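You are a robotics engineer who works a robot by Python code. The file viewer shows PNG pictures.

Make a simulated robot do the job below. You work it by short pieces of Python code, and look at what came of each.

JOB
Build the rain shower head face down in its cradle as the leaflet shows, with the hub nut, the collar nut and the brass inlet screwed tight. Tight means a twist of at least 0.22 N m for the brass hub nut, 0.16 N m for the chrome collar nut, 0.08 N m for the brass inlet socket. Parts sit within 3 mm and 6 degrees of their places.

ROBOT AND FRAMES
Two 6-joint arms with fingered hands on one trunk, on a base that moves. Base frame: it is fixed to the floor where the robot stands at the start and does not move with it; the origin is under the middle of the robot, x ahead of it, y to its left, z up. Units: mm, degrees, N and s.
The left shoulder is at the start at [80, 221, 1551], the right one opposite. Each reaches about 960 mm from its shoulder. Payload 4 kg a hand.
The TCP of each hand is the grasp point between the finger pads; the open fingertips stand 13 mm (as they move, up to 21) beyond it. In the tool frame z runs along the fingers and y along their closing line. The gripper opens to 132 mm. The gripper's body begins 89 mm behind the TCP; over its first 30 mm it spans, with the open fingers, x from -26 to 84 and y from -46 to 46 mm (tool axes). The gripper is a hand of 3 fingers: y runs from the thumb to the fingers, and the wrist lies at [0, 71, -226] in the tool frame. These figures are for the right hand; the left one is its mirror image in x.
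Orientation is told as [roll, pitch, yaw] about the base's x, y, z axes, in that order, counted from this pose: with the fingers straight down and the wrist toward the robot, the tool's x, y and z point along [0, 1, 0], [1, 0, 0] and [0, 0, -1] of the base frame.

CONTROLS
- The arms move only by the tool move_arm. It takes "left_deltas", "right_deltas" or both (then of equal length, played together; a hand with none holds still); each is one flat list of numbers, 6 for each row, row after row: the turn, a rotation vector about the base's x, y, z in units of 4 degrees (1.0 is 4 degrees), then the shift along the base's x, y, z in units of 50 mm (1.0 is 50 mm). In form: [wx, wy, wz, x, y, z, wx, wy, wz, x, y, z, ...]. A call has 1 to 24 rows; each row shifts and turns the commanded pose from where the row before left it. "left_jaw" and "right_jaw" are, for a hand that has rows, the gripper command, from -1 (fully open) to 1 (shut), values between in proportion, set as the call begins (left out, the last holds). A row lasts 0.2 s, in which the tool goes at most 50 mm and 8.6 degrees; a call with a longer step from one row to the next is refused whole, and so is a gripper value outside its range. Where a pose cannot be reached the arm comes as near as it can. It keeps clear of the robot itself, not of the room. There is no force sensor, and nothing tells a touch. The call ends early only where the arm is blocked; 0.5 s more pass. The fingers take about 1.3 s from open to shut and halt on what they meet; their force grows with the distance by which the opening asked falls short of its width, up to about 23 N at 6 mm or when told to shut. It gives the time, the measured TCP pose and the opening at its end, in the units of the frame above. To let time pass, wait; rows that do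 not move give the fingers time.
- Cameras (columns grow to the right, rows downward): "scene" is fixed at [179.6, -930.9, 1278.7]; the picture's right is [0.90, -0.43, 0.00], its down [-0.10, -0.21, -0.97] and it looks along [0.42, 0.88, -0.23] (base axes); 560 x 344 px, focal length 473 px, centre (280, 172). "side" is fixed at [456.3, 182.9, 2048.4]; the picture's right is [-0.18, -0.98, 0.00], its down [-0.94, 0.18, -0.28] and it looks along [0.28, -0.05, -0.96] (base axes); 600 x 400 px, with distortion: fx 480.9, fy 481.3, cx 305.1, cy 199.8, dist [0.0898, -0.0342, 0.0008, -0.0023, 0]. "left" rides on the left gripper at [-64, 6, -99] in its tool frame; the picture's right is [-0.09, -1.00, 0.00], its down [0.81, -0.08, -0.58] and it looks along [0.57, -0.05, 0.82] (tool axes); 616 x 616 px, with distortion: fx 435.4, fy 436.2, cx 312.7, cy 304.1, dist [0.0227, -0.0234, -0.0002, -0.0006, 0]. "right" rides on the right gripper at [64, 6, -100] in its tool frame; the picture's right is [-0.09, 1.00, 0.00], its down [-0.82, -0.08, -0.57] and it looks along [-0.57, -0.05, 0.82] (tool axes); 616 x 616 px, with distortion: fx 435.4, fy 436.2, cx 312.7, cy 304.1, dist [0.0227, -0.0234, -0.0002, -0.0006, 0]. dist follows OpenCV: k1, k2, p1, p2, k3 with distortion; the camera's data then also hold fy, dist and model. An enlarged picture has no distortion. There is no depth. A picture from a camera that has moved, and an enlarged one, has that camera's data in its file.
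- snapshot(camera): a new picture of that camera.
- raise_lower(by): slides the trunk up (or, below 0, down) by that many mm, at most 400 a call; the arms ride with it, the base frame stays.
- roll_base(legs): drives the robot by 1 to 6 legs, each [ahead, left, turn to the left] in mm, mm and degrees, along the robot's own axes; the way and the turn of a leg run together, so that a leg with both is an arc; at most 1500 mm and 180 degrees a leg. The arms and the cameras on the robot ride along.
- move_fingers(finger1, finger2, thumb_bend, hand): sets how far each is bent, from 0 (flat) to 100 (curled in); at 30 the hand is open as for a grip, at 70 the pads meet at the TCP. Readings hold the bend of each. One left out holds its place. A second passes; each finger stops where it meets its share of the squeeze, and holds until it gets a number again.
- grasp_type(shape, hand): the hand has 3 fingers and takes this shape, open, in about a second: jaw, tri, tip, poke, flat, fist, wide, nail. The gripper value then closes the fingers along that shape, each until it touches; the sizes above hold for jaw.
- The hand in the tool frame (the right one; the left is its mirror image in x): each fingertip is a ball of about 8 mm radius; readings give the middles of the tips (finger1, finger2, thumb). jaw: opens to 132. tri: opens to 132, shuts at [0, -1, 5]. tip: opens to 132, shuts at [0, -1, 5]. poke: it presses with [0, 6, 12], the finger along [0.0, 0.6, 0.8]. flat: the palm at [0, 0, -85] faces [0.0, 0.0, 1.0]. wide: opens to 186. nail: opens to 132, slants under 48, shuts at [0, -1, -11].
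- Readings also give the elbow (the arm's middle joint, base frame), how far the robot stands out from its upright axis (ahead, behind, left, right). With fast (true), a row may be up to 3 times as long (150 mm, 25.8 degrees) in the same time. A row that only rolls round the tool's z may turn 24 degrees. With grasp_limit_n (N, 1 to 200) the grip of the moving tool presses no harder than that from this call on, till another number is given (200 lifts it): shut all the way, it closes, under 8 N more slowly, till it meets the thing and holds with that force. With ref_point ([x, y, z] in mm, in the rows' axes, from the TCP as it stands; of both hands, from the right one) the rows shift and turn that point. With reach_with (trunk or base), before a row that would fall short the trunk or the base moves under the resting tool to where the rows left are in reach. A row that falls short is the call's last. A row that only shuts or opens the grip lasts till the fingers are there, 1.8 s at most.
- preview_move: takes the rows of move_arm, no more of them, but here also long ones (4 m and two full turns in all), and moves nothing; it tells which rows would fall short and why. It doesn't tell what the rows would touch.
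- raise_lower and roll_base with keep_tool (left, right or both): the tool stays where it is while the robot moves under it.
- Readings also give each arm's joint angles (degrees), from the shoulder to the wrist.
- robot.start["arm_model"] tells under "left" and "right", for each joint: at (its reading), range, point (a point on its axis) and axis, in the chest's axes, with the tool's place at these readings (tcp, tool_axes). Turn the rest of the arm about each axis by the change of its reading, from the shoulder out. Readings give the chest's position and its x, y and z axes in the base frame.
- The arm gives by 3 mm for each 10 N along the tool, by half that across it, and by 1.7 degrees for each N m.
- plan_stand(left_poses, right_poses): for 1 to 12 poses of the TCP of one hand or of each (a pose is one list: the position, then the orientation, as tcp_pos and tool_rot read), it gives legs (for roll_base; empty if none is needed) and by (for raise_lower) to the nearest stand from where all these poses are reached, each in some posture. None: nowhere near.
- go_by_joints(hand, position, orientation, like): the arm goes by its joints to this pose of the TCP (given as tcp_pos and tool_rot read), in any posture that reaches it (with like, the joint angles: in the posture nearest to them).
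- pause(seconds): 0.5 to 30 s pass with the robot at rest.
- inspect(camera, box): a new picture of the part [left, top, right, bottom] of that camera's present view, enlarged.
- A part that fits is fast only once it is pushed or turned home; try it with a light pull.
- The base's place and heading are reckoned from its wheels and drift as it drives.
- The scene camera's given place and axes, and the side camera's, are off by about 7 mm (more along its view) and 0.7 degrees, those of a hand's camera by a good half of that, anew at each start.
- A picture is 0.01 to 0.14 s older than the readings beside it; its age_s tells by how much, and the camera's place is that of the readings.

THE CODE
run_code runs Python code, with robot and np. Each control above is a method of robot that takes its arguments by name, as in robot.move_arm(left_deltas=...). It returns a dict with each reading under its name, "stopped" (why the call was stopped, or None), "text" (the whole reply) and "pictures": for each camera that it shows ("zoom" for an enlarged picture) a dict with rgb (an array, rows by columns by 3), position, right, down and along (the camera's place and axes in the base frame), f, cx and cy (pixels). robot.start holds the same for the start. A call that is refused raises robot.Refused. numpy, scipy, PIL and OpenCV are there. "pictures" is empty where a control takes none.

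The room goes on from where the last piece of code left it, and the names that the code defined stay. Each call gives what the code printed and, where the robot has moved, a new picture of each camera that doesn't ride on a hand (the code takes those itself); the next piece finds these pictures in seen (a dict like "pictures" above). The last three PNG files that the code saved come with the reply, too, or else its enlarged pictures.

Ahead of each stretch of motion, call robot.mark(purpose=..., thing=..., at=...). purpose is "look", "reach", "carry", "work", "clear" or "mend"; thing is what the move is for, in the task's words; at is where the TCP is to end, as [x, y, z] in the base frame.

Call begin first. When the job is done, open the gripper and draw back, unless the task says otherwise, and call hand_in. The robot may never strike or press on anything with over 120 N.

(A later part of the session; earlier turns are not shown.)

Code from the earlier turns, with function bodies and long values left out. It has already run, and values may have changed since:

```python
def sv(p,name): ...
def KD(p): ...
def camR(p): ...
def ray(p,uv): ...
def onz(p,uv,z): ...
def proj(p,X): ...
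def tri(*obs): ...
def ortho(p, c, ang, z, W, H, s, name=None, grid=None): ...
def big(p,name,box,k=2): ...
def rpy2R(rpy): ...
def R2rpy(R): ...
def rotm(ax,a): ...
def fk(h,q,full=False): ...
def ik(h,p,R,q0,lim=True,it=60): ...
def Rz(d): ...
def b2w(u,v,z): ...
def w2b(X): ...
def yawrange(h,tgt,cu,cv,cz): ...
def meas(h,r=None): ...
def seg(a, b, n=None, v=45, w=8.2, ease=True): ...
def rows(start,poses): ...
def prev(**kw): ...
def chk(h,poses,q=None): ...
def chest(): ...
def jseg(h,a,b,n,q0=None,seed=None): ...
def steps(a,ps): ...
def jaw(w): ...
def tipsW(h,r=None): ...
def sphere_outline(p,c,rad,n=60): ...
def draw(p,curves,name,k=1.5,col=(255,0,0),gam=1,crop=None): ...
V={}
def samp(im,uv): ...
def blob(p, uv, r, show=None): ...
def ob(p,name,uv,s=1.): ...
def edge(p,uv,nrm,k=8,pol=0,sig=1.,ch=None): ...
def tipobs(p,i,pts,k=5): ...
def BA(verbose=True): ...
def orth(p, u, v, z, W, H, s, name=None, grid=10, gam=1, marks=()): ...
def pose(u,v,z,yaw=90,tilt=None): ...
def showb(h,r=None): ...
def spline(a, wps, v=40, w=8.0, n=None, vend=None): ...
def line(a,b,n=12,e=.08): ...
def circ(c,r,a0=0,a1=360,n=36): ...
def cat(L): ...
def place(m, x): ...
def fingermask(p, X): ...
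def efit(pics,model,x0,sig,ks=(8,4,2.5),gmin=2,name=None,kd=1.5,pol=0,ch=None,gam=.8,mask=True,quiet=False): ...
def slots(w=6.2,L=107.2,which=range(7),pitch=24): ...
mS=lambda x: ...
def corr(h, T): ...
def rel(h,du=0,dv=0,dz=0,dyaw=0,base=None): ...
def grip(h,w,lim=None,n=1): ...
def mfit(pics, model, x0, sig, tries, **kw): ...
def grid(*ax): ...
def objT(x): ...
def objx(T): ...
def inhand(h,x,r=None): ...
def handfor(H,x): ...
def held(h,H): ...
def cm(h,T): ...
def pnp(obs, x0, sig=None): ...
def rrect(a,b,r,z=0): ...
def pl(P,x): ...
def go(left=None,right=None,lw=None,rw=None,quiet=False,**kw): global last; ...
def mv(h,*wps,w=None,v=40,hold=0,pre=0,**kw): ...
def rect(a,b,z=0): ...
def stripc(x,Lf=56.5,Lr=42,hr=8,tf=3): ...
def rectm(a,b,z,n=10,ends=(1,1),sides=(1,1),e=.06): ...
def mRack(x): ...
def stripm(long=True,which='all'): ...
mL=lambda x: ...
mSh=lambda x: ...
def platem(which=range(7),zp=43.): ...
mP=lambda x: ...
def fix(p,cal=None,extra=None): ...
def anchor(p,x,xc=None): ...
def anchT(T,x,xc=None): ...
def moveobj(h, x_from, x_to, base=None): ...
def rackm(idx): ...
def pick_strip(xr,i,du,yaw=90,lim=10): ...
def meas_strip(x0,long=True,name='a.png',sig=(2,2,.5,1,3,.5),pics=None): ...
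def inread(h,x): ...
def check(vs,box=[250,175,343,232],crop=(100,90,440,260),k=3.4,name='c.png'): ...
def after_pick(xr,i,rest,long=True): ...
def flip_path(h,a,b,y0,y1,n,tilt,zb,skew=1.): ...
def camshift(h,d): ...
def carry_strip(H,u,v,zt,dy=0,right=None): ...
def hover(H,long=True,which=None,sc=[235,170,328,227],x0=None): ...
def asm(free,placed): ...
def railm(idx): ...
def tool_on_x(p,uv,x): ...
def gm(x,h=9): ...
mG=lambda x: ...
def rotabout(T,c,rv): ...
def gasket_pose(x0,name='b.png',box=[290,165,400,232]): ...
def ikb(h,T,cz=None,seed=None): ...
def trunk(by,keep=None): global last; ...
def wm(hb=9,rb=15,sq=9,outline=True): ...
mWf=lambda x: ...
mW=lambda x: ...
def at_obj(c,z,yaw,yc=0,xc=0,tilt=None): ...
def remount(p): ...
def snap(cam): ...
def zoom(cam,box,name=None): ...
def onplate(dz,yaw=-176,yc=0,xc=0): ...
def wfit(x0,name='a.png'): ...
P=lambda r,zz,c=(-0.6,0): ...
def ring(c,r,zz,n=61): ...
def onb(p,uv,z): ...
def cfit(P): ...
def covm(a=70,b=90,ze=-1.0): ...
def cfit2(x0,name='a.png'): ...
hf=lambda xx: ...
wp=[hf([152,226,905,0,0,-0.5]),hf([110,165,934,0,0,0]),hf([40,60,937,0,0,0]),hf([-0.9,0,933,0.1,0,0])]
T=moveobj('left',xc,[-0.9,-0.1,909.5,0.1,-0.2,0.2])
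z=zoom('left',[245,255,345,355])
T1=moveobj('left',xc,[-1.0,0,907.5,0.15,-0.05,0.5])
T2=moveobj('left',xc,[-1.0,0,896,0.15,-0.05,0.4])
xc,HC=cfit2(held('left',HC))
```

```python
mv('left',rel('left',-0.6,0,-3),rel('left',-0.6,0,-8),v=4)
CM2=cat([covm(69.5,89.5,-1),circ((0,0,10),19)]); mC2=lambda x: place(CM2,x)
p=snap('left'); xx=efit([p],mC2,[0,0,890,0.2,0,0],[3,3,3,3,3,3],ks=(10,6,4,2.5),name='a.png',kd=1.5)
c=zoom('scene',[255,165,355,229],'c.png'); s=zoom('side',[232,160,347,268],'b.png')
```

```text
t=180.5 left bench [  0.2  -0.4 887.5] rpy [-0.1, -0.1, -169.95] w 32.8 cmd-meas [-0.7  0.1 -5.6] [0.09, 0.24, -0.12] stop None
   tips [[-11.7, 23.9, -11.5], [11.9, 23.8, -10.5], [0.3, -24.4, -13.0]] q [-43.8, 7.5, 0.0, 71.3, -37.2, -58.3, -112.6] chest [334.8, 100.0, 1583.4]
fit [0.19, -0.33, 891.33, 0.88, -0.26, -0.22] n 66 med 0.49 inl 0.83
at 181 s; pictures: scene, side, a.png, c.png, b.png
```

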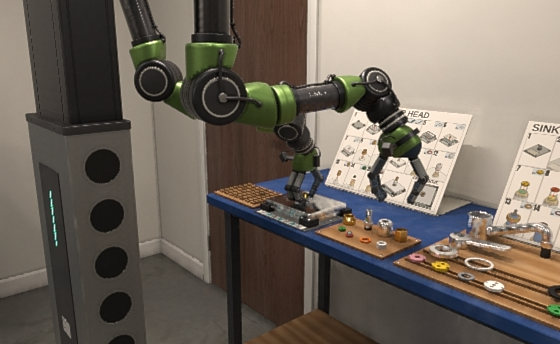

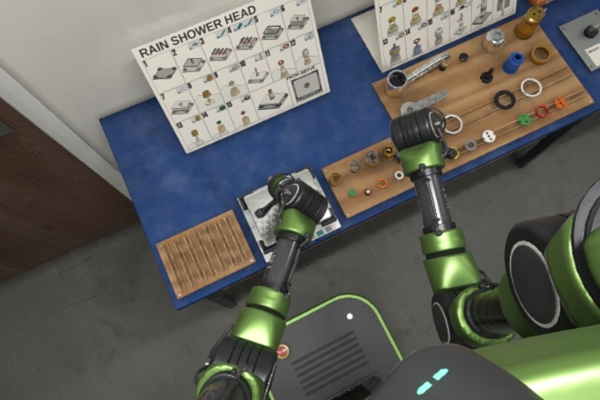

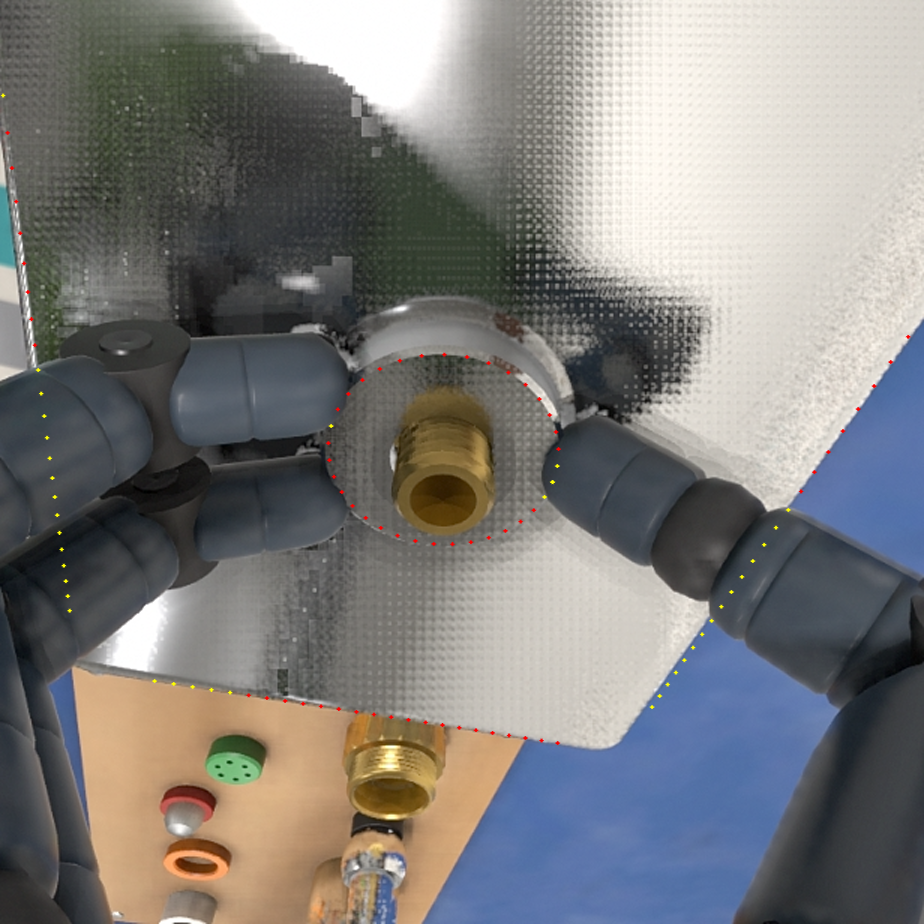

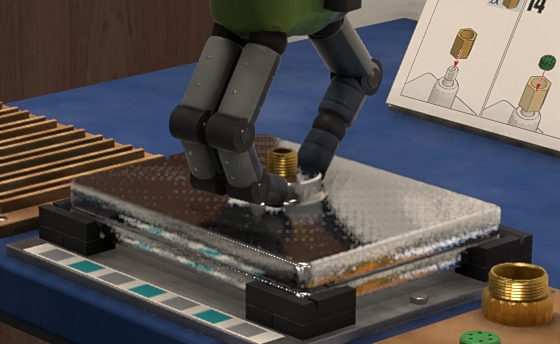

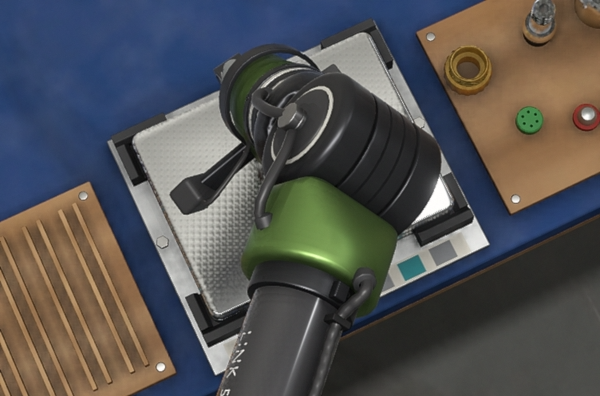

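```python
Tp=pose(5,200,940,-175,tilt=[-18,0,0])
print(ikb('left',Tp,1582))
robot.mark(purpose='clear',thing='chrome cover',at=list(map(float,b2w(5,200,940))))
T0=rel('left',0,0,3)
go(left=[T0,T0],lw=47)
mv('left',rel('left',0,0,30),cm('left',pose(2,60,938,-172,tilt=[-4,0,0])),cm('left',Tp),v=40)
p=snap('left'); sv(p,'a.png'); V['l30']=p
c=zoom('scene',[255,165,355,229],'c.png'); s=zoom('side',[232,160,347,268],'b.png'); V['sd8']=s; V['sc10']=c
```

```text
(array([  -1.6,  -10.3,    0. ,   98.1,   13.5,  -47.9, -172. ]), np.float64(3.314436259550521))
t=181.5 left bench [ -1.4  -1.  887.2] rpy [-0.1, -0.1, -169.95] w 47.0 cmd-meas [ 0.8  0.7 -2.3] [0.09, 0.24, -0.12] stop None
   tips [[-12.2, 31.1, -10.8], [12.5, 31.1, -11.5], [0.0, -32.5, -12.3]] q [-43.8, 7.4, 0.0, 71.6, -37.2, -58.5, -112.7] chest [334.8, 98.9, 1583.2]
t=183.6 left bench [  6.2 200.6 941.8] rpy [18.2, -1.3, -175.25] w 47.4 cmd-meas [-0.9 -1.6 -3.3] [0.24, 0.26, -0.0] stop None
   tips [[-12.2, 31.1, -10.8], [12.5, 31.1, -11.5], [-0.2, -32.6, -11.8]] q [-1.9, -11.1, 0.0, 99.0, 13.5, -47.5, -172.5] chest [336.7, 100.9, 1582.9]
at 184 s; pictures: scene, side, a.png, c.png, b.png
```

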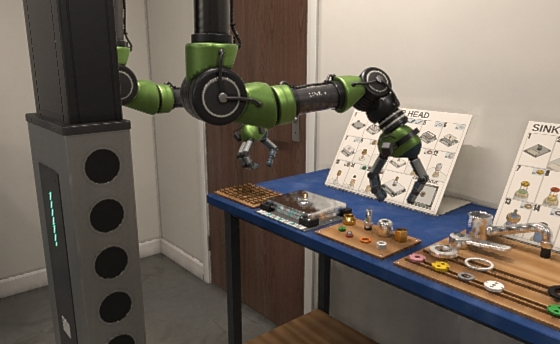

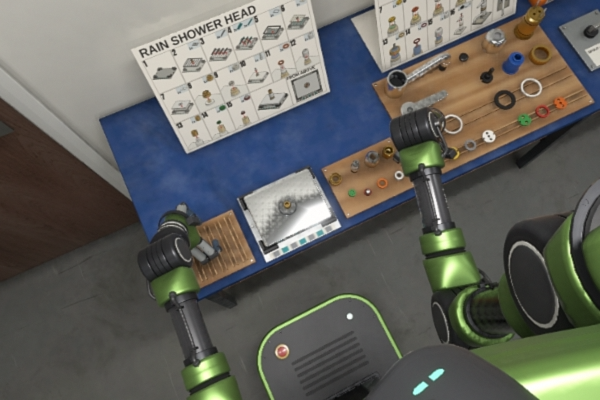

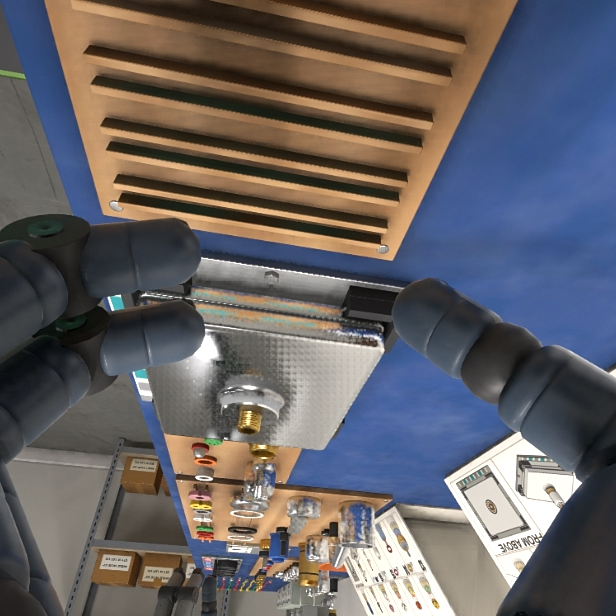

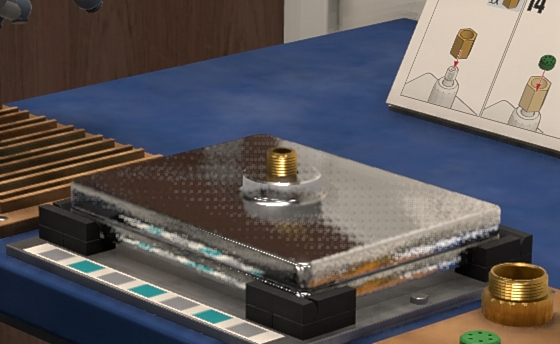

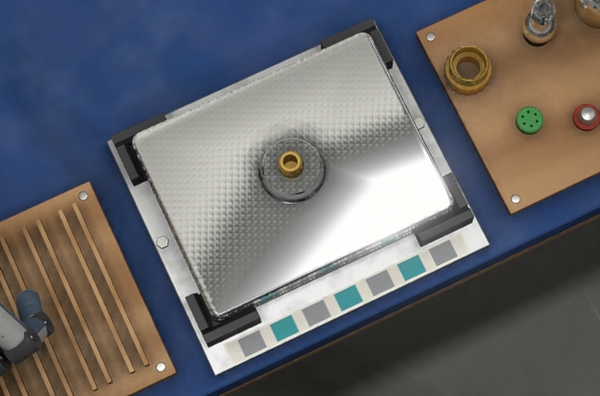

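```python
from PIL import Image
def zl(box,name,gam=1):
    z=zoom('left',box); im=z['rgb'][::-1,::-1]
    im=(255*(im/255.)**gam).astype(np.uint8); Image.fromarray(im).save(name); return z
z1=zl([200,230,420,450],'a.png',0.8)
z2=zl([200,365,303,468],'b.png'); V['l30z']=z2
s=zoom('side',[130,30,335,160],'c.png')
```

```text
at 184 s; pictures: a.png, b.png, c.png
```

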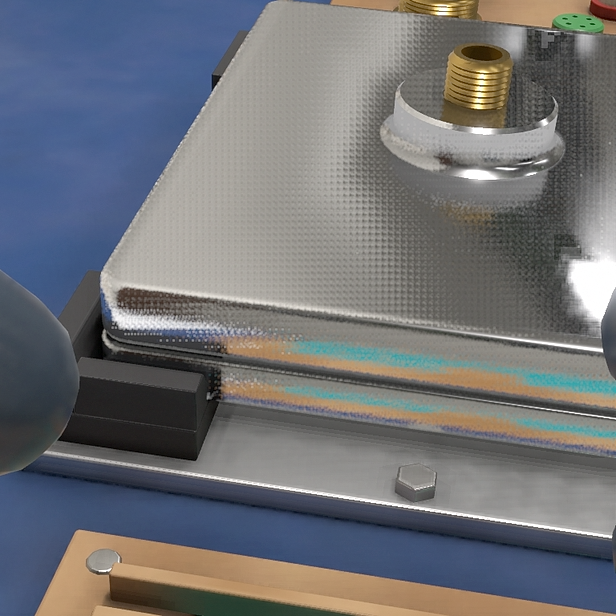

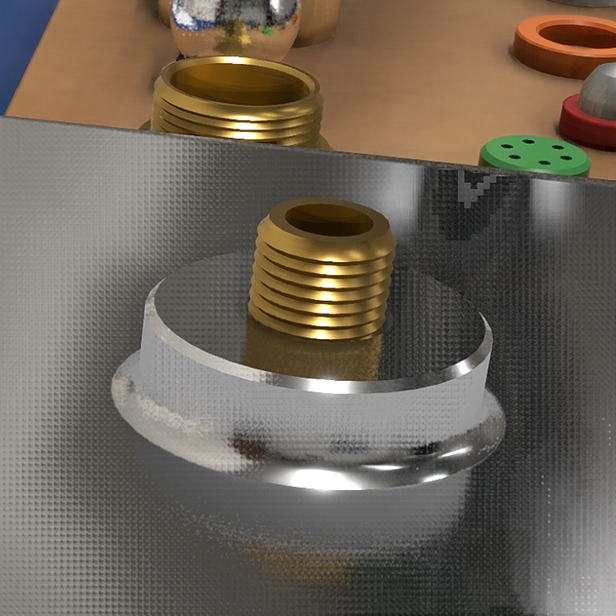

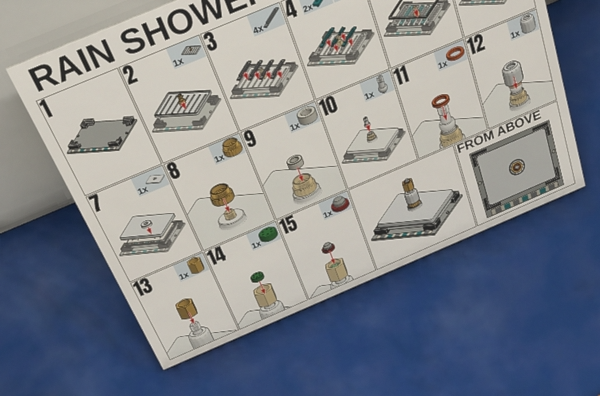

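```python
p=snap('right'); V['r10']=p; sv(p,'a.png')
s=zoom('side',[320,140,420,207],'b.png'); V['sd9']=s
c=zoom('scene',[325,200,418,257],'c.png'); V['sc11']=c
```

```text
at 184 s; pictures: a.png, b.png, c.png
```

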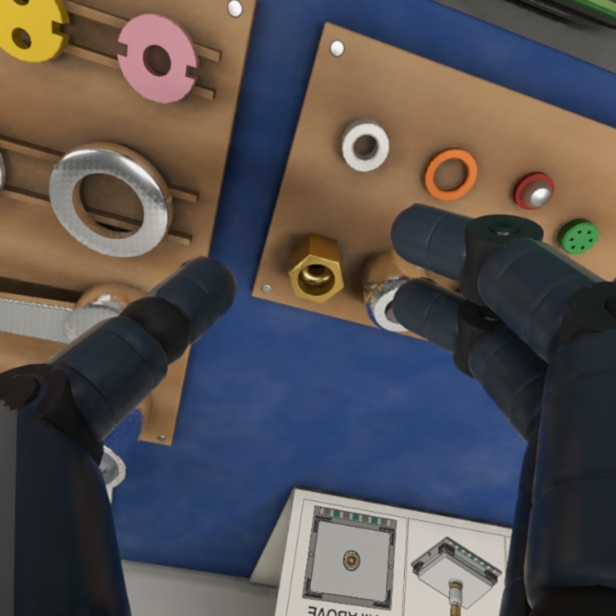

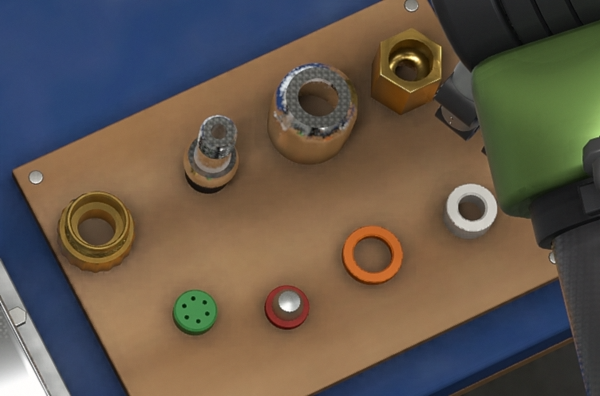

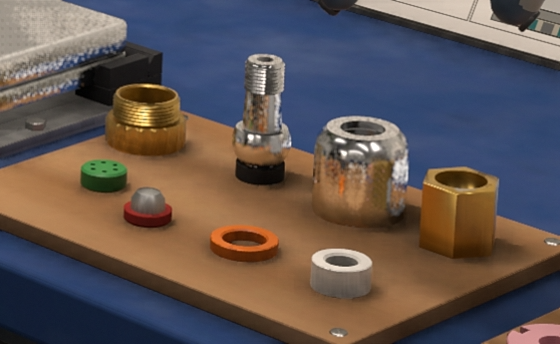

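```python
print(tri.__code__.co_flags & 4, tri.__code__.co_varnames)
pts={'hub':((96,221),(146,93)),'ball':((218,131),(264,59)),'collar':((315,96),(361,127)),'inlet':((410,58),(461,180)),'green':((195,310),(104,168)),'red':((289,300),(148,189)),'oring':((372,252),(244,238)),'seat':((471,208),(342,260))}
def tri2(*obs):
    A=np.zeros((3,3));b=np.zeros(3);rs=[]
    for p,uv in obs:
        pf=fix(p); o=np.array(pf['position'],float); d=np.array(onz(pf,uv,800))-o; d/=np.linalg.norm(d)
        if onz(pf,uv,800)[2] and np.dot(d,pf['along'])<0: d=-d
        M=np.eye(3)-np.outer(d,d);A+=M;b+=M@o; rs.append((o,d))
    X=np.linalg.solve(A,b); return np.round(w2b(X),1),[round(float(np.linalg.norm(np.cross(X-o,d))),2) for o,d in rs]
SP={}
for k,(a,b) in pts.items():
    SP[k],e=tri2((V['sd9'],a),(V['sc11'],b)); print(k,SP[k],e)
c=V['sc11']
def mmpx(p,X): 
    pf=fix(p); return np.dot(np.array(b2w(*X))-pf['position'],pf['along'])/p['f']
for k in SP: print(k,round(mmpx(c,SP[k]),3))
```

```text
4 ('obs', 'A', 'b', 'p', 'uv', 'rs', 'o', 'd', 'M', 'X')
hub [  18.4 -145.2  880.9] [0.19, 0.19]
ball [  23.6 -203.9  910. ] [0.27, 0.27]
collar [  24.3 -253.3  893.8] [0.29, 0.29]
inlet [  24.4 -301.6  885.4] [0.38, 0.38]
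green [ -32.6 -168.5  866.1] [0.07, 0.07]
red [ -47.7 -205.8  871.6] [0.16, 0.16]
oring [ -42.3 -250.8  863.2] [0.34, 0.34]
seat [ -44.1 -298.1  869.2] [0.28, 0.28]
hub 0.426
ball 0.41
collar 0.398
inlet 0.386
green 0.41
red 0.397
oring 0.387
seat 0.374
at 184 s; pictures: none, as the robot has not moved
```

```python
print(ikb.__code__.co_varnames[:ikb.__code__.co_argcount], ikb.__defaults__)
am=robot.start['arm_model']['right']; print([ (j.get('range')) for j in (am['joints'] if 'joints' in am else [])] or am.keys())
for h in ('right',):
  for zz in (910,930,950):
    print(h,zz)
    for yaw in range(-180,241,20):
        q,e=ikb(h,pose(0,0,zz,yaw),1583)
        print('  ',yaw,np.round(q,0),round(float(e),1))
```

```text
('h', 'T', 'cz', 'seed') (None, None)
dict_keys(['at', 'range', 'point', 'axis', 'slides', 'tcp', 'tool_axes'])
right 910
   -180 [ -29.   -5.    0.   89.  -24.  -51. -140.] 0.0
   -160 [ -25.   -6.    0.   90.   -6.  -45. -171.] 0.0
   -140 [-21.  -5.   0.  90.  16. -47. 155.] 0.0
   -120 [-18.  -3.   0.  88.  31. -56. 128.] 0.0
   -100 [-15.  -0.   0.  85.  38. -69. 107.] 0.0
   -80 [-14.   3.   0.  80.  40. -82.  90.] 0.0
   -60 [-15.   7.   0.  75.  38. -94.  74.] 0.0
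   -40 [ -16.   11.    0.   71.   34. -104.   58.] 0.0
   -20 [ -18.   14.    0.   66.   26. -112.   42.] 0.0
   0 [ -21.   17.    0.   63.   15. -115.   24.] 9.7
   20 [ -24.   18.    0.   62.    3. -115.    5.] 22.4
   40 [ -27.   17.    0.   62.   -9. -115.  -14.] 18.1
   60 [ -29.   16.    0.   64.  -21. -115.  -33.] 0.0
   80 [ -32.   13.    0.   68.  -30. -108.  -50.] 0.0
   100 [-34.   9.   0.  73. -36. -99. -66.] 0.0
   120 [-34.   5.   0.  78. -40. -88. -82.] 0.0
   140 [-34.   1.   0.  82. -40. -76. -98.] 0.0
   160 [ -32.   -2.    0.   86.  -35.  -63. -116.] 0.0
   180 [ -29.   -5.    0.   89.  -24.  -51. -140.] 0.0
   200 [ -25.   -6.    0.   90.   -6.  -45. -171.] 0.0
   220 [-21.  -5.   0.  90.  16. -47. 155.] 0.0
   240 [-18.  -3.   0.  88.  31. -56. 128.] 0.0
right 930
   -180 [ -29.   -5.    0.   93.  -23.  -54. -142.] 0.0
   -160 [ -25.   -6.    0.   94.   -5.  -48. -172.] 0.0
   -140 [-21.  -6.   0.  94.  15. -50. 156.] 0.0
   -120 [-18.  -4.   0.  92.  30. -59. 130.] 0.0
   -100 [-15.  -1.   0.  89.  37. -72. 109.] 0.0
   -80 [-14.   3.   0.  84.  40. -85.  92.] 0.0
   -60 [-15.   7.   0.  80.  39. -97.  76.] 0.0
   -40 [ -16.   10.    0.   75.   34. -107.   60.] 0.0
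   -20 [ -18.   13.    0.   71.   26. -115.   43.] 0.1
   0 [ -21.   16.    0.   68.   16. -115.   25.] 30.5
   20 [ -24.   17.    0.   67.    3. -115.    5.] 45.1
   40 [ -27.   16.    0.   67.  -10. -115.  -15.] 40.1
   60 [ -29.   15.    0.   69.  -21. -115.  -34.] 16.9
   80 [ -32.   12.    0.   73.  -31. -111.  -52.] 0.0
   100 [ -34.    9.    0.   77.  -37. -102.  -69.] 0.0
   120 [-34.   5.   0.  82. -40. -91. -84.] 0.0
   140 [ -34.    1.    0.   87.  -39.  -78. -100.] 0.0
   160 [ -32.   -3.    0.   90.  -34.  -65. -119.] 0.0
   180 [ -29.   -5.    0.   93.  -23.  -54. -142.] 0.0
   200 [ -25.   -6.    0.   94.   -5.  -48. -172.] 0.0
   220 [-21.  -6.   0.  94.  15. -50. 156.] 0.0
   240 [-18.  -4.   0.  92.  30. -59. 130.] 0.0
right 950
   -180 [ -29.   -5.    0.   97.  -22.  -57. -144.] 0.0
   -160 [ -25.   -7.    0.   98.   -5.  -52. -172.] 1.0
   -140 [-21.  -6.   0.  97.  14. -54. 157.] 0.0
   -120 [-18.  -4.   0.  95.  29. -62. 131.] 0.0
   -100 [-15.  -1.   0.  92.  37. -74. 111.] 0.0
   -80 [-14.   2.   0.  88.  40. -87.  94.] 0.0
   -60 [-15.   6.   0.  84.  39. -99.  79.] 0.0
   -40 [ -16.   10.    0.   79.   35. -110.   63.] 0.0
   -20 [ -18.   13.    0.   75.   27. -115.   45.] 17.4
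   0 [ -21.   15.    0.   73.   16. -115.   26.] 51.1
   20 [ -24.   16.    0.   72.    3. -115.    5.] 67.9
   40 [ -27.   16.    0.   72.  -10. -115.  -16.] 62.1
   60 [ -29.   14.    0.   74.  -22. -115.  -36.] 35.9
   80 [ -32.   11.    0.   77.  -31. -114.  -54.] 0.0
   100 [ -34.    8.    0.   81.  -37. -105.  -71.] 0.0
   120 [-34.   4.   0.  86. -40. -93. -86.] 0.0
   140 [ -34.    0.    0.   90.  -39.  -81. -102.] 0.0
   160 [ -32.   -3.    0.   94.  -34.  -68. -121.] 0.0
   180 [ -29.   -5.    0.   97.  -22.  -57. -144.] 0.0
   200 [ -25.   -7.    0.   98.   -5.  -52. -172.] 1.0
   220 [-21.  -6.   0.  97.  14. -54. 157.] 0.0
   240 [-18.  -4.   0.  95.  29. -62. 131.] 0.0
at 184 s; pictures: none, as the robot has not moved
```

```python
for h in ('left','right'):
    print(h,robot.start['arm_model'][h]['range'])
for h in ('left',):
  for zz in (910,950):
    print(h,zz)
    for yaw in range(-260,-30,20):
        q,e=ikb(h,pose(0,0,zz,yaw),1583)
        print('  ',yaw,np.round(q,0),round(float(e),1))
for k in ('hub','collar','inlet'):
    print(k)
    for yaw in range(20,221,20):
        q,e=ikb('right',pose(SP[k][0],SP[k][1],870,yaw),1583)
        print('  ',yaw,np.round(q,0),round(float(e),1))
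```

```text
left [[-107.0, 107.0], [-66.0, 124.0], [0.0, 0.0], [2.0, 147.0], [-164.0, 164.0], [-115.0, 115.0], [-172.0, 172.0]]
right [[-107.0, 107.0], [-66.0, 124.0], [0.0, 0.0], [2.0, 147.0], [-164.0, 164.0], [-115.0, 115.0], [-172.0, 172.0]]
left 910
   -260 [-30.   6.   0.  77.  35. -60. 117.] 0.0
   -240 [-32.   4.   0.  80.  24. -50. 142.] 0.0
   -220 [-36.   3.   0.  81.   5. -44. 172.] 3.2
   -200 [ -39.    3.    0.   81.  -16.  -46. -154.] 0.0
   -180 [ -42.    5.    0.   78.  -31.  -55. -127.] 0.0
   -160 [ -44.    8.    0.   74.  -38.  -68. -106.] 0.0
   -140 [-45.  12.   0.  69. -40. -80. -88.] 0.0
   -120 [-45.  17.   0.  63. -38. -91. -72.] 0.0
   -100 [ -44.   21.    0.   56.  -33. -100.  -56.] 0.0
   -80 [ -42.   25.    0.   50.  -25. -107.  -39.] 0.0
   -60 [ -40.   28.    0.   45.  -14. -111.  -22.] 0.0
   -40 [ -37.   29.    0.   43.   -2. -112.   -4.] 0.0
left 950
   -260 [-30.   5.   0.  85.  33. -66. 122.] 0.0
   -240 [-32.   3.   0.  88.  22. -56. 145.] 0.0
   -220 [-36.   2.   0.  89.   4. -51. 172.] 6.0
   -200 [ -39.    2.    0.   89.  -15.  -53. -156.] 0.0
   -180 [ -42.    4.    0.   86.  -29.  -61. -131.] 0.0
   -160 [ -44.    7.    0.   83.  -37.  -73. -110.] 0.0
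   -140 [-45.  11.   0.  78. -40. -85. -93.] 0.0
   -120 [-45.  15.   0.  72. -39. -97. -77.] 0.0
   -100 [ -44.   19.    0.   66.  -34. -107.  -61.] 0.0
   -80 [ -42.   22.    0.   61.  -26. -114.  -43.] 0.0
   -60 [ -40.   25.    0.   57.  -15. -115.  -24.] 24.0
   -40 [ -37.   26.    0.   56.   -3. -115.   -4.] 36.4
hub
   20 [  -6.   16.    0.   56.   -9. -112.  -14.] 0.0
   40 [  -9.   15.    0.   59.  -20. -108.  -31.] 0.0
   60 [ -11.   12.    0.   63.  -29. -102.  -47.] 0.0
   80 [-13.   8.   0.  68. -36. -93. -63.] 0.0
   100 [-14.   4.   0.  73. -40. -83. -78.] 0.0
   120 [-13.   0.   0.  77. -41. -70. -94.] 0.0
   140 [ -12.   -3.    0.   81.  -38.  -57. -112.] 0.0
   160 [  -8.   -6.    0.   83.  -27.  -44. -137.] 0.0
   180 [  -4.   -7.    0.   84.   -5.  -38. -172.] 0.8
   200 [  0.  -6.   0.  84.  19. -41. 150.] 0.0
   220 [  4.  -5.   0.  82.  34. -51. 121.] 0.0
collar
   20 [   8.   18.    0.   54.  -18. -108.  -27.] 0.0
   40 [   5.   15.    0.   58.  -28. -103.  -43.] 0.0
   60 [  3.  11.   0.  63. -35. -95. -59.] 0.0
   80 [  2.   7.   0.  69. -40. -85. -75.] 0.0
   100 [  2.   3.   0.  74. -41. -72. -90.] 0.0
   120 [   4.   -1.    0.   78.  -39.  -59. -108.] 0.0
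   140 [   7.   -3.    0.   81.  -30.  -47. -131.] 0.0
   160 [  10.   -5.    0.   82.  -11.  -38. -164.] 0.0
   180 [ 15.  -5.   0.  82.  14. -39. 158.] 0.0
   200 [ 18.  -3.   0.  81.  32. -49. 127.] 0.0
   220 [ 21.  -0.   0.  77.  39. -61. 105.] 0.0
inlet
   20 [  13.   19.    0.   52.  -21. -105.  -32.] 0.0
   40 [ 11.  16.   0.  57. -30. -99. -48.] 0.0
   60 [ 10.  12.   0.  62. -37. -91. -64.] 0.0
   80 [  9.   8.   0.  68. -41. -80. -79.] 0.0
   100 [ 10.   4.   0.  73. -41. -68. -96.] 0.0
   120 [  11.    0.    0.   77.  -37.  -55. -115.] 0.0
   140 [  15.   -2.    0.   79.  -25.  -43. -141.] 0.0
   160 [  18.   -3.    0.   80.   -2.  -38. -172.] 17.2
   180 [ 22.  -2.   0.  80.  21. -42. 147.] 0.0
   200 [ 26.  -0.   0.  77.  35. -52. 119.] 0.0
   220 [ 28.   3.   0.  74.  41. -65.  99.] 0.0
at 184 s; pictures: none, as the robot has not moved
```

```python
robot.mark(purpose='reach',thing='brass hub nut',at=list(map(float,b2w(18.4,-145.2,872))))
mv('right',cm('right',pose(0,-215,962,145)),cm('right',pose(17,-152,930,167)),cm('right',pose(18.4,-145.2,902,170)),w=50,v=40)
p=snap('right'); V['r11']=p; sv(p,'a.png')
z=zoom('right',[225,150,405,330],'b.png'); V['r11z']=z
```

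```text
t=186.0 right bench [  20.8 -144.7  902.2] rpy [0.0, 0.0, 170.25] w 51.0 cmd-meas [-1.2 -1.7 -0.6] [0.0, 0.0, -0.25] stop None
   tips [[11.8, 32.1, 4.9], [-12.6, 32.9, 4.7], [-0.3, -33.8, 4.5]] q [-6.2, -8.1, 0.0, 91.4, -15.0, -45.4, -156.4] chest [336.5, 101.2, 1582.9]
at 186 s; pictures: scene, side, a.png, b.png
```

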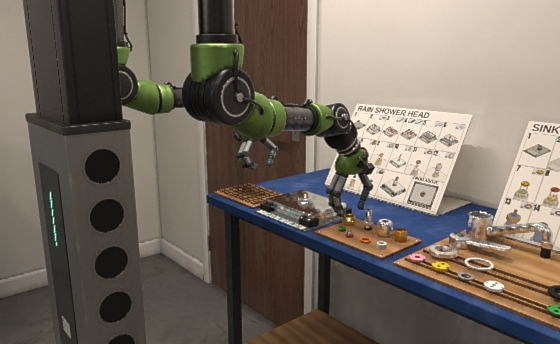

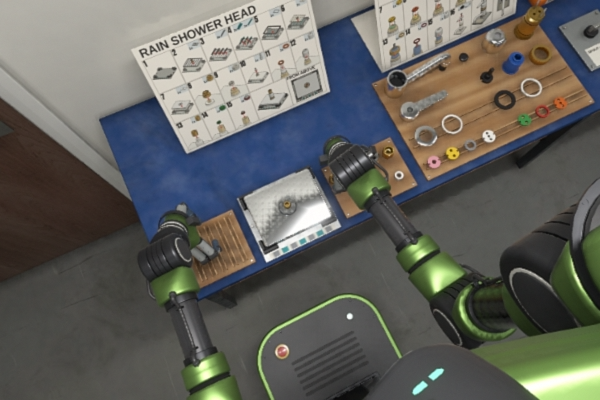

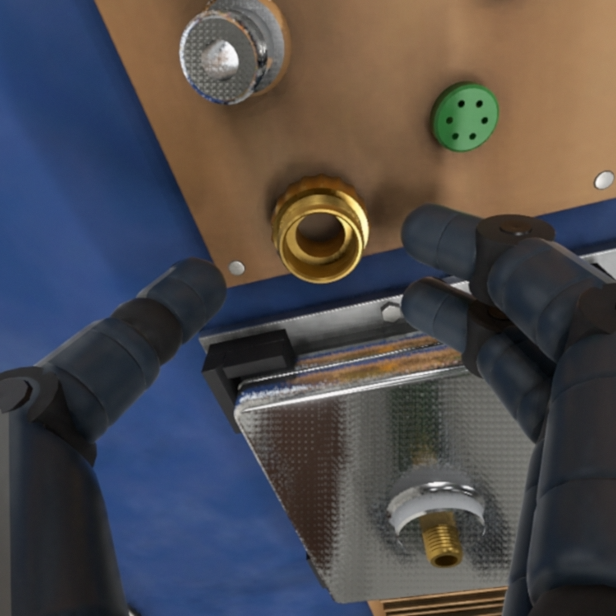

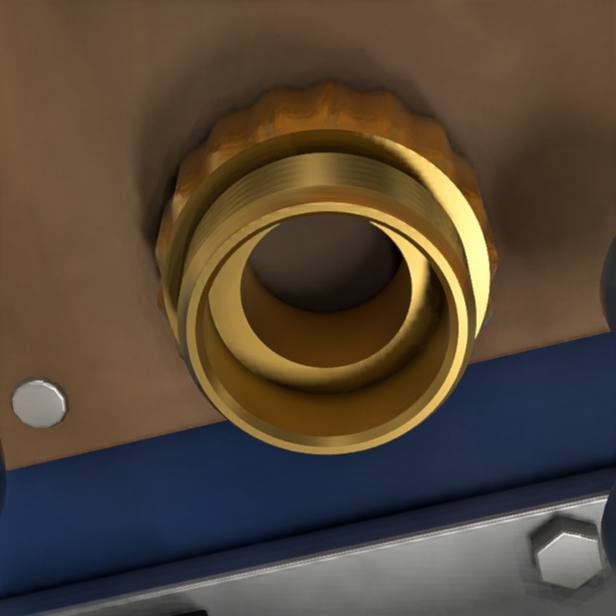

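```python
z=V['r11z']
for zz in (879,880,881,882):
    print(zz,cfit([onb(z,q,zz) for q in [(188,326),(468,326),(330,202),(328,454)]]))
for zz in (869,870,871,872,873):
    print(zz,cfit([onb(z,q,zz) for q in [(163,275),(491,275),(325,130)]]),cfit([onb(z,q,zz) for q in [(240,290),(411,290),(326,367)]]))
for zz in (857,858,859,860):
    print(zz,cfit([onb(z,q,zz) for q in [(247,255),(401,255),(324,311)]]))
p=V['r11']
print('post',[onb(p,(446,559),zz) for zz in (911,912,913)])
print('ball',onb(p,(220,58),910),'green',onb(p,(466,117),866))
```

```text
879 [  19.8 -144.6   13.2    0.1]
880 [  19.6 -145.1   13.1    0.1]
881 [  19.5 -145.6   13.     0.1]
882 [  19.4 -146.1   12.9    0.1]
869 [  19.8 -144.5   16.4    0. ] [  20.  -144.2    8.5    0. ]
870 [  19.7 -144.9   16.2    0. ] [  19.9 -144.7    8.5    0. ]
871 [  19.6 -145.4   16.1    0. ] [  19.8 -145.1    8.4    0. ]
872 [  19.5 -145.9   16.     0. ] [  19.7 -145.6    8.4    0. ]
873 [  19.4 -146.4   15.9    0. ] [  19.6 -146.1    8.3    0. ]
857 [  20.  -144.4    8.4    0. ]
858 [  19.9 -144.8    8.4    0. ]
859 [  19.8 -145.3    8.3    0. ]
860 [  19.7 -145.7    8.3    0. ]
post [array([ -0. ,   1.6, 911. ]), array([  0. ,  -0.6, 912. ]), array([  0.1,  -2.9, 913. ])]
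ball [  24.7 -204.3  910. ] green [ -31.  -169.2  866. ]
at 186 s; pictures: none, as the robot has not moved
```

```python
Tg=corr('right',at_obj((19.6,-145.4),872.3,170,yc=0.8))
mv('right',corr('right',at_obj((19.6,-145.4),885,170,yc=0.8)),Tg,v=14)
grip('right',0,16)
p=snap('right'); sv(p,'a.png')
```

```text
t=187.3 right bench [  19.8 -146.3  872.1] rpy [0.0, -0.1, 170.25] w 51.0 cmd-meas [-0.6 -1.  -0.4] [-0.02, -0.1, -0.5] stop None
   tips [[11.8, 32.1, 4.9], [-12.6, 32.9, 4.7], [-0.3, -33.8, 4.5]] q [-6.1, -6.9, 0.0, 85.0, -16.4, -40.5, -154.6] chest [336.7, 101.3, 1582.9]
t=189.1 right bench [  19.8 -146.4  872. ] rpy [0.0, -0.1, 170.25] w 28.5 cmd-meas [-0.6 -0.9 -0.3] [-0.02, -0.1, -0.5] stop None
   tips [[11.6, 21.4, 4.7], [-12.3, 21.2, 4.7], [-0.5, -20.7, 3.9]] q [-6.1, -6.9, 0.0, 85.0, -16.4, -40.5, -154.6] chest [336.8, 101.4, 1582.9]
at 189 s; pictures: scene, side, a.png
```

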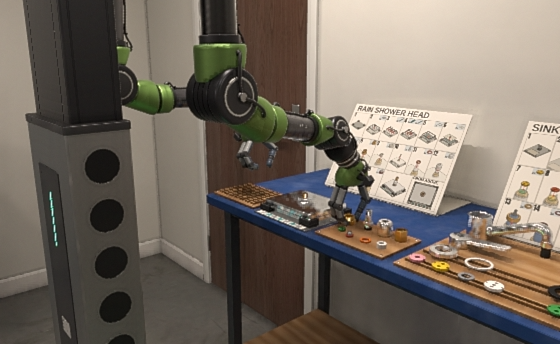

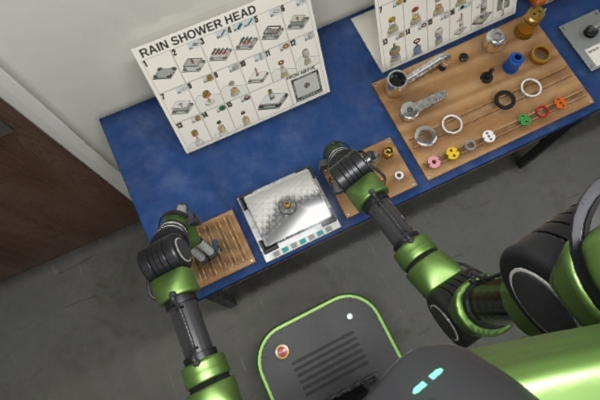

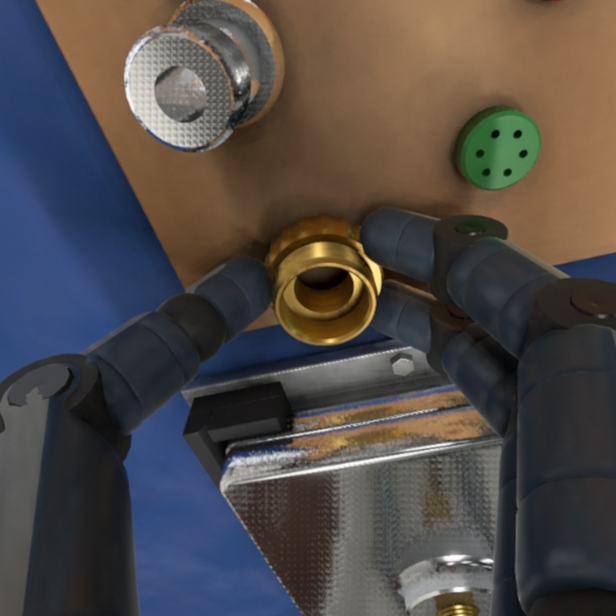

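```python
NM=cat([circ((0,0,21.5),13.0),circ((0,0,12),16.1,100,260,18) if False else circ((0,0,21.5),12.2)])
mN=lambda x: place(cat([circ((0,0,21.5),13.0)]),x)
V['r12']=p; z=zoom('right',[235,195,415,375]); V['r12z']=z
robot.mark(purpose='carry',thing='brass hub nut',at=list(map(float,b2w(0,0,925))))
mv('right',rel('right',0,0,20),cm('right',pose(15,-115,922,175)),cm('right',pose(4,-40,936,188)),cm('right',pose(0,0,932,194)),v=32)
p=snap('right'); V['r13']=p
z=zoom('right',[235,195,415,375],'a.png'); V['r13z']=z
z2=zl([200,375,303,478],'b.png'); V['l31z']=z2
c=zoom('scene',[280,170,330,201],'c.png'); V['sc12']=c
```

```text
t=191.1 right bench [  3.    0.1 932.1] rpy [-0.2, -0.3, -165.85] w 27.8 cmd-meas [-1.8 -1.3 -0.5] [-0.12, -0.34, -0.15] stop None
   tips [[11.6, 21.4, 4.7], [-12.3, 21.2, 4.7], [-0.5, -20.7, 3.9]] q [-26.3, -6.2, 0.0, 94.5, -10.5, -49.7, -163.2] chest [335.1, 100.7, 1582.9]
at 191 s; pictures: scene, side, a.png, b.png, c.png
```

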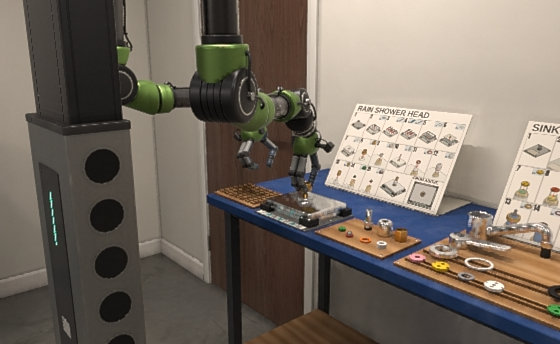

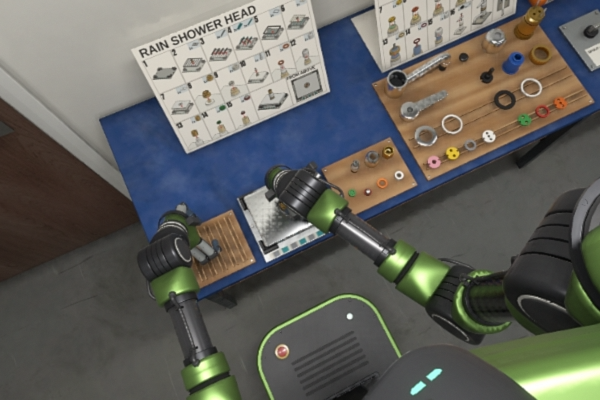

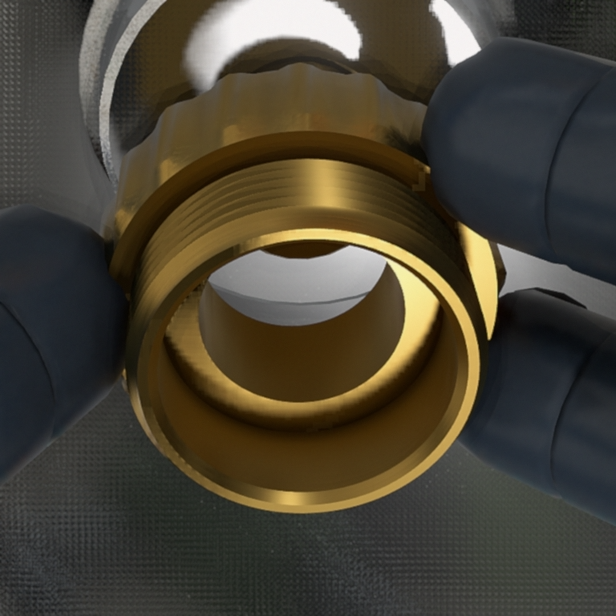

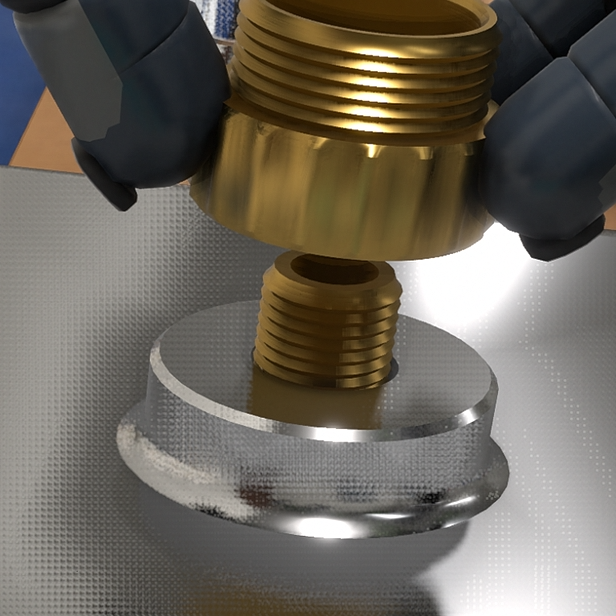

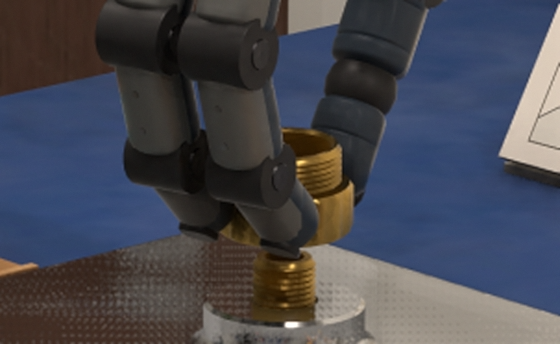

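```python
def toolxyz(h,Pb):
    T=meas(h); return np.round(T[1].T@(np.array(b2w(*Pb))-T[0]),2)
z=V['r13z']
for zz in (939,940,941,942):
    cc=cfit([onb(z,q,zz) for q in [(128,372),(481,372),(303,229),(303,513)]]); print(zz,cc,toolxyz('right',(cc[0],cc[1],zz)))
for zz in (918,919,920):
    print(zz,cfit([onb(z,q,zz) for q in [(213,287),(385,270),(298,326)]]))
for zz in (930,931,932):
    print(zz,cfit([onb(z,q,zz) for q in [(200,312),(405,300),(302,402)]]))
print('post far',onb(z,(305,259),911),'boss far',onb(z,(290,302),899), 'boss left',onb(z,(100,90),899))
c=V['sc12']
draw(fix(c),[ring((0,0),8,911),ring((0,0),20,899.3),ring((0,0),13,940.5),ring((0,0),16.8,919.5)],'a.png',k=2)
```

```text
939 [ 1.2  1.2 13.7  0.1] [-1.6  1.5 -6.9]
940 [ 1.3  0.6 13.6  0.1] [-0.9  1.6 -7.9]
941 [ 1.5 -0.1 13.4  0.1] [-0.2  1.6 -8.9]
942 [ 1.6 -0.8 13.3  0.1] [ 0.5  1.6 -9.9]
918 [1.6 1.5 8.6 0. ]
919 [1.7 0.9 8.5 0. ]
920 [1.8 0.4 8.5 0. ]
930 [1.1 1.4 8.6 0. ]
931 [1.2 0.7 8.5 0. ]
932 [1.4 0.1 8.4 0. ]
post far [ -0.4   6.8 911. ] boss far [ -1.3  19.4 899. ] boss left [ 21.2  -1.9 899. ]
at 191 s; pictures: a.png
```

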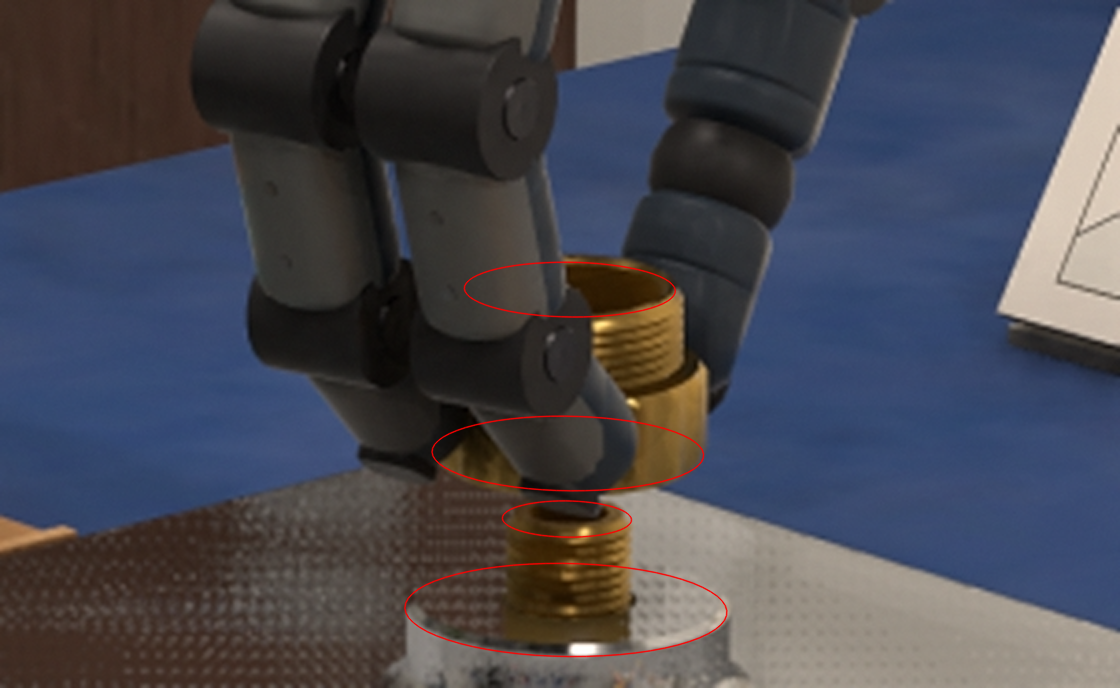

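```python
mv('right',rel('right',-0.1,-0.4,-4),rel('right',-0.1,-0.4,-10),v=4)
z2=zl([200,375,303,478],'b.png'); V['l32z']=z2
z=zoom('right',[235,195,415,375],'a.png')
```

```text
t=192.3 right bench [  2.    0.9 922. ] rpy [-0.2, -0.2, -165.85] w 27.1 cmd-meas [-0.9 -2.5 -0.4] [-0.15, -0.24, -0.15] stop None
   tips [[12.2, 20.1, 5.3], [-12.0, 21.1, 5.8], [-0.2, -20.5, 3.0]] q [-26.2, -6.1, 0.0, 92.9, -10.6, -48.1, -162.9] chest [335.1, 100.7, 1582.9]
at 192 s; pictures: scene, side, b.png, a.png
```

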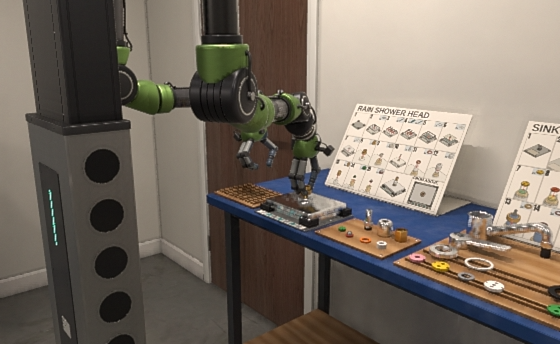

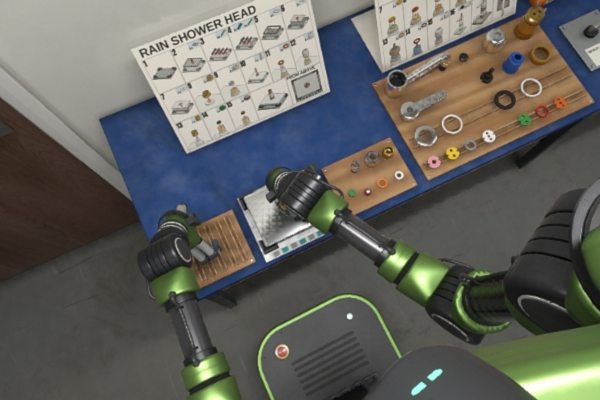

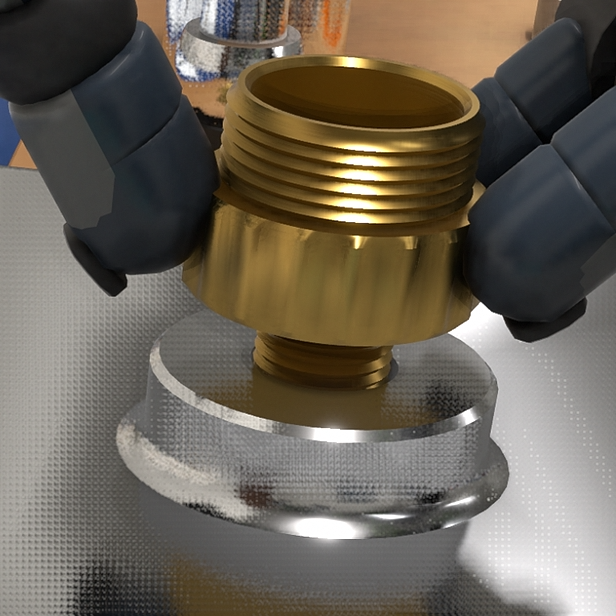

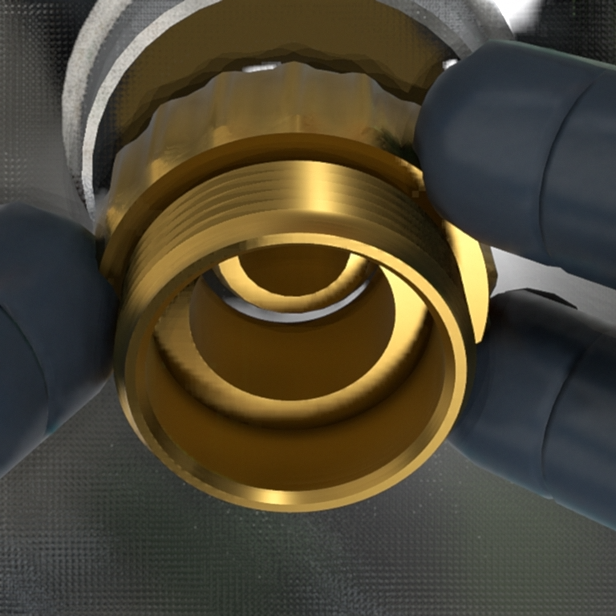

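```python
mv('right',rel('right',0,0.3,-4),v=2.5)
z2=zl([200,375,303,478],'b.png'); V['l33z']=z2
z=zoom('right',[235,195,415,375],'a.png')
```

```text
t=193.1 right bench [  2.5   1.4 919.4] rpy [-0.2, -0.3, -165.85] w 27.0 cmd-meas [-1.4 -2.7 -1.8] [-0.12, -0.34, -0.15] stop None
   tips [[12.2, 20.1, 5.3], [-12.0, 21.1, 5.8], [-0.2, -20.5, 3.0]] q [-26.3, -5.9, 0.0, 92.2, -10.8, -47.7, -162.6] chest [334.8, 100.2, 1583.0]
at 193 s; pictures: scene, side, b.png, a.png
```

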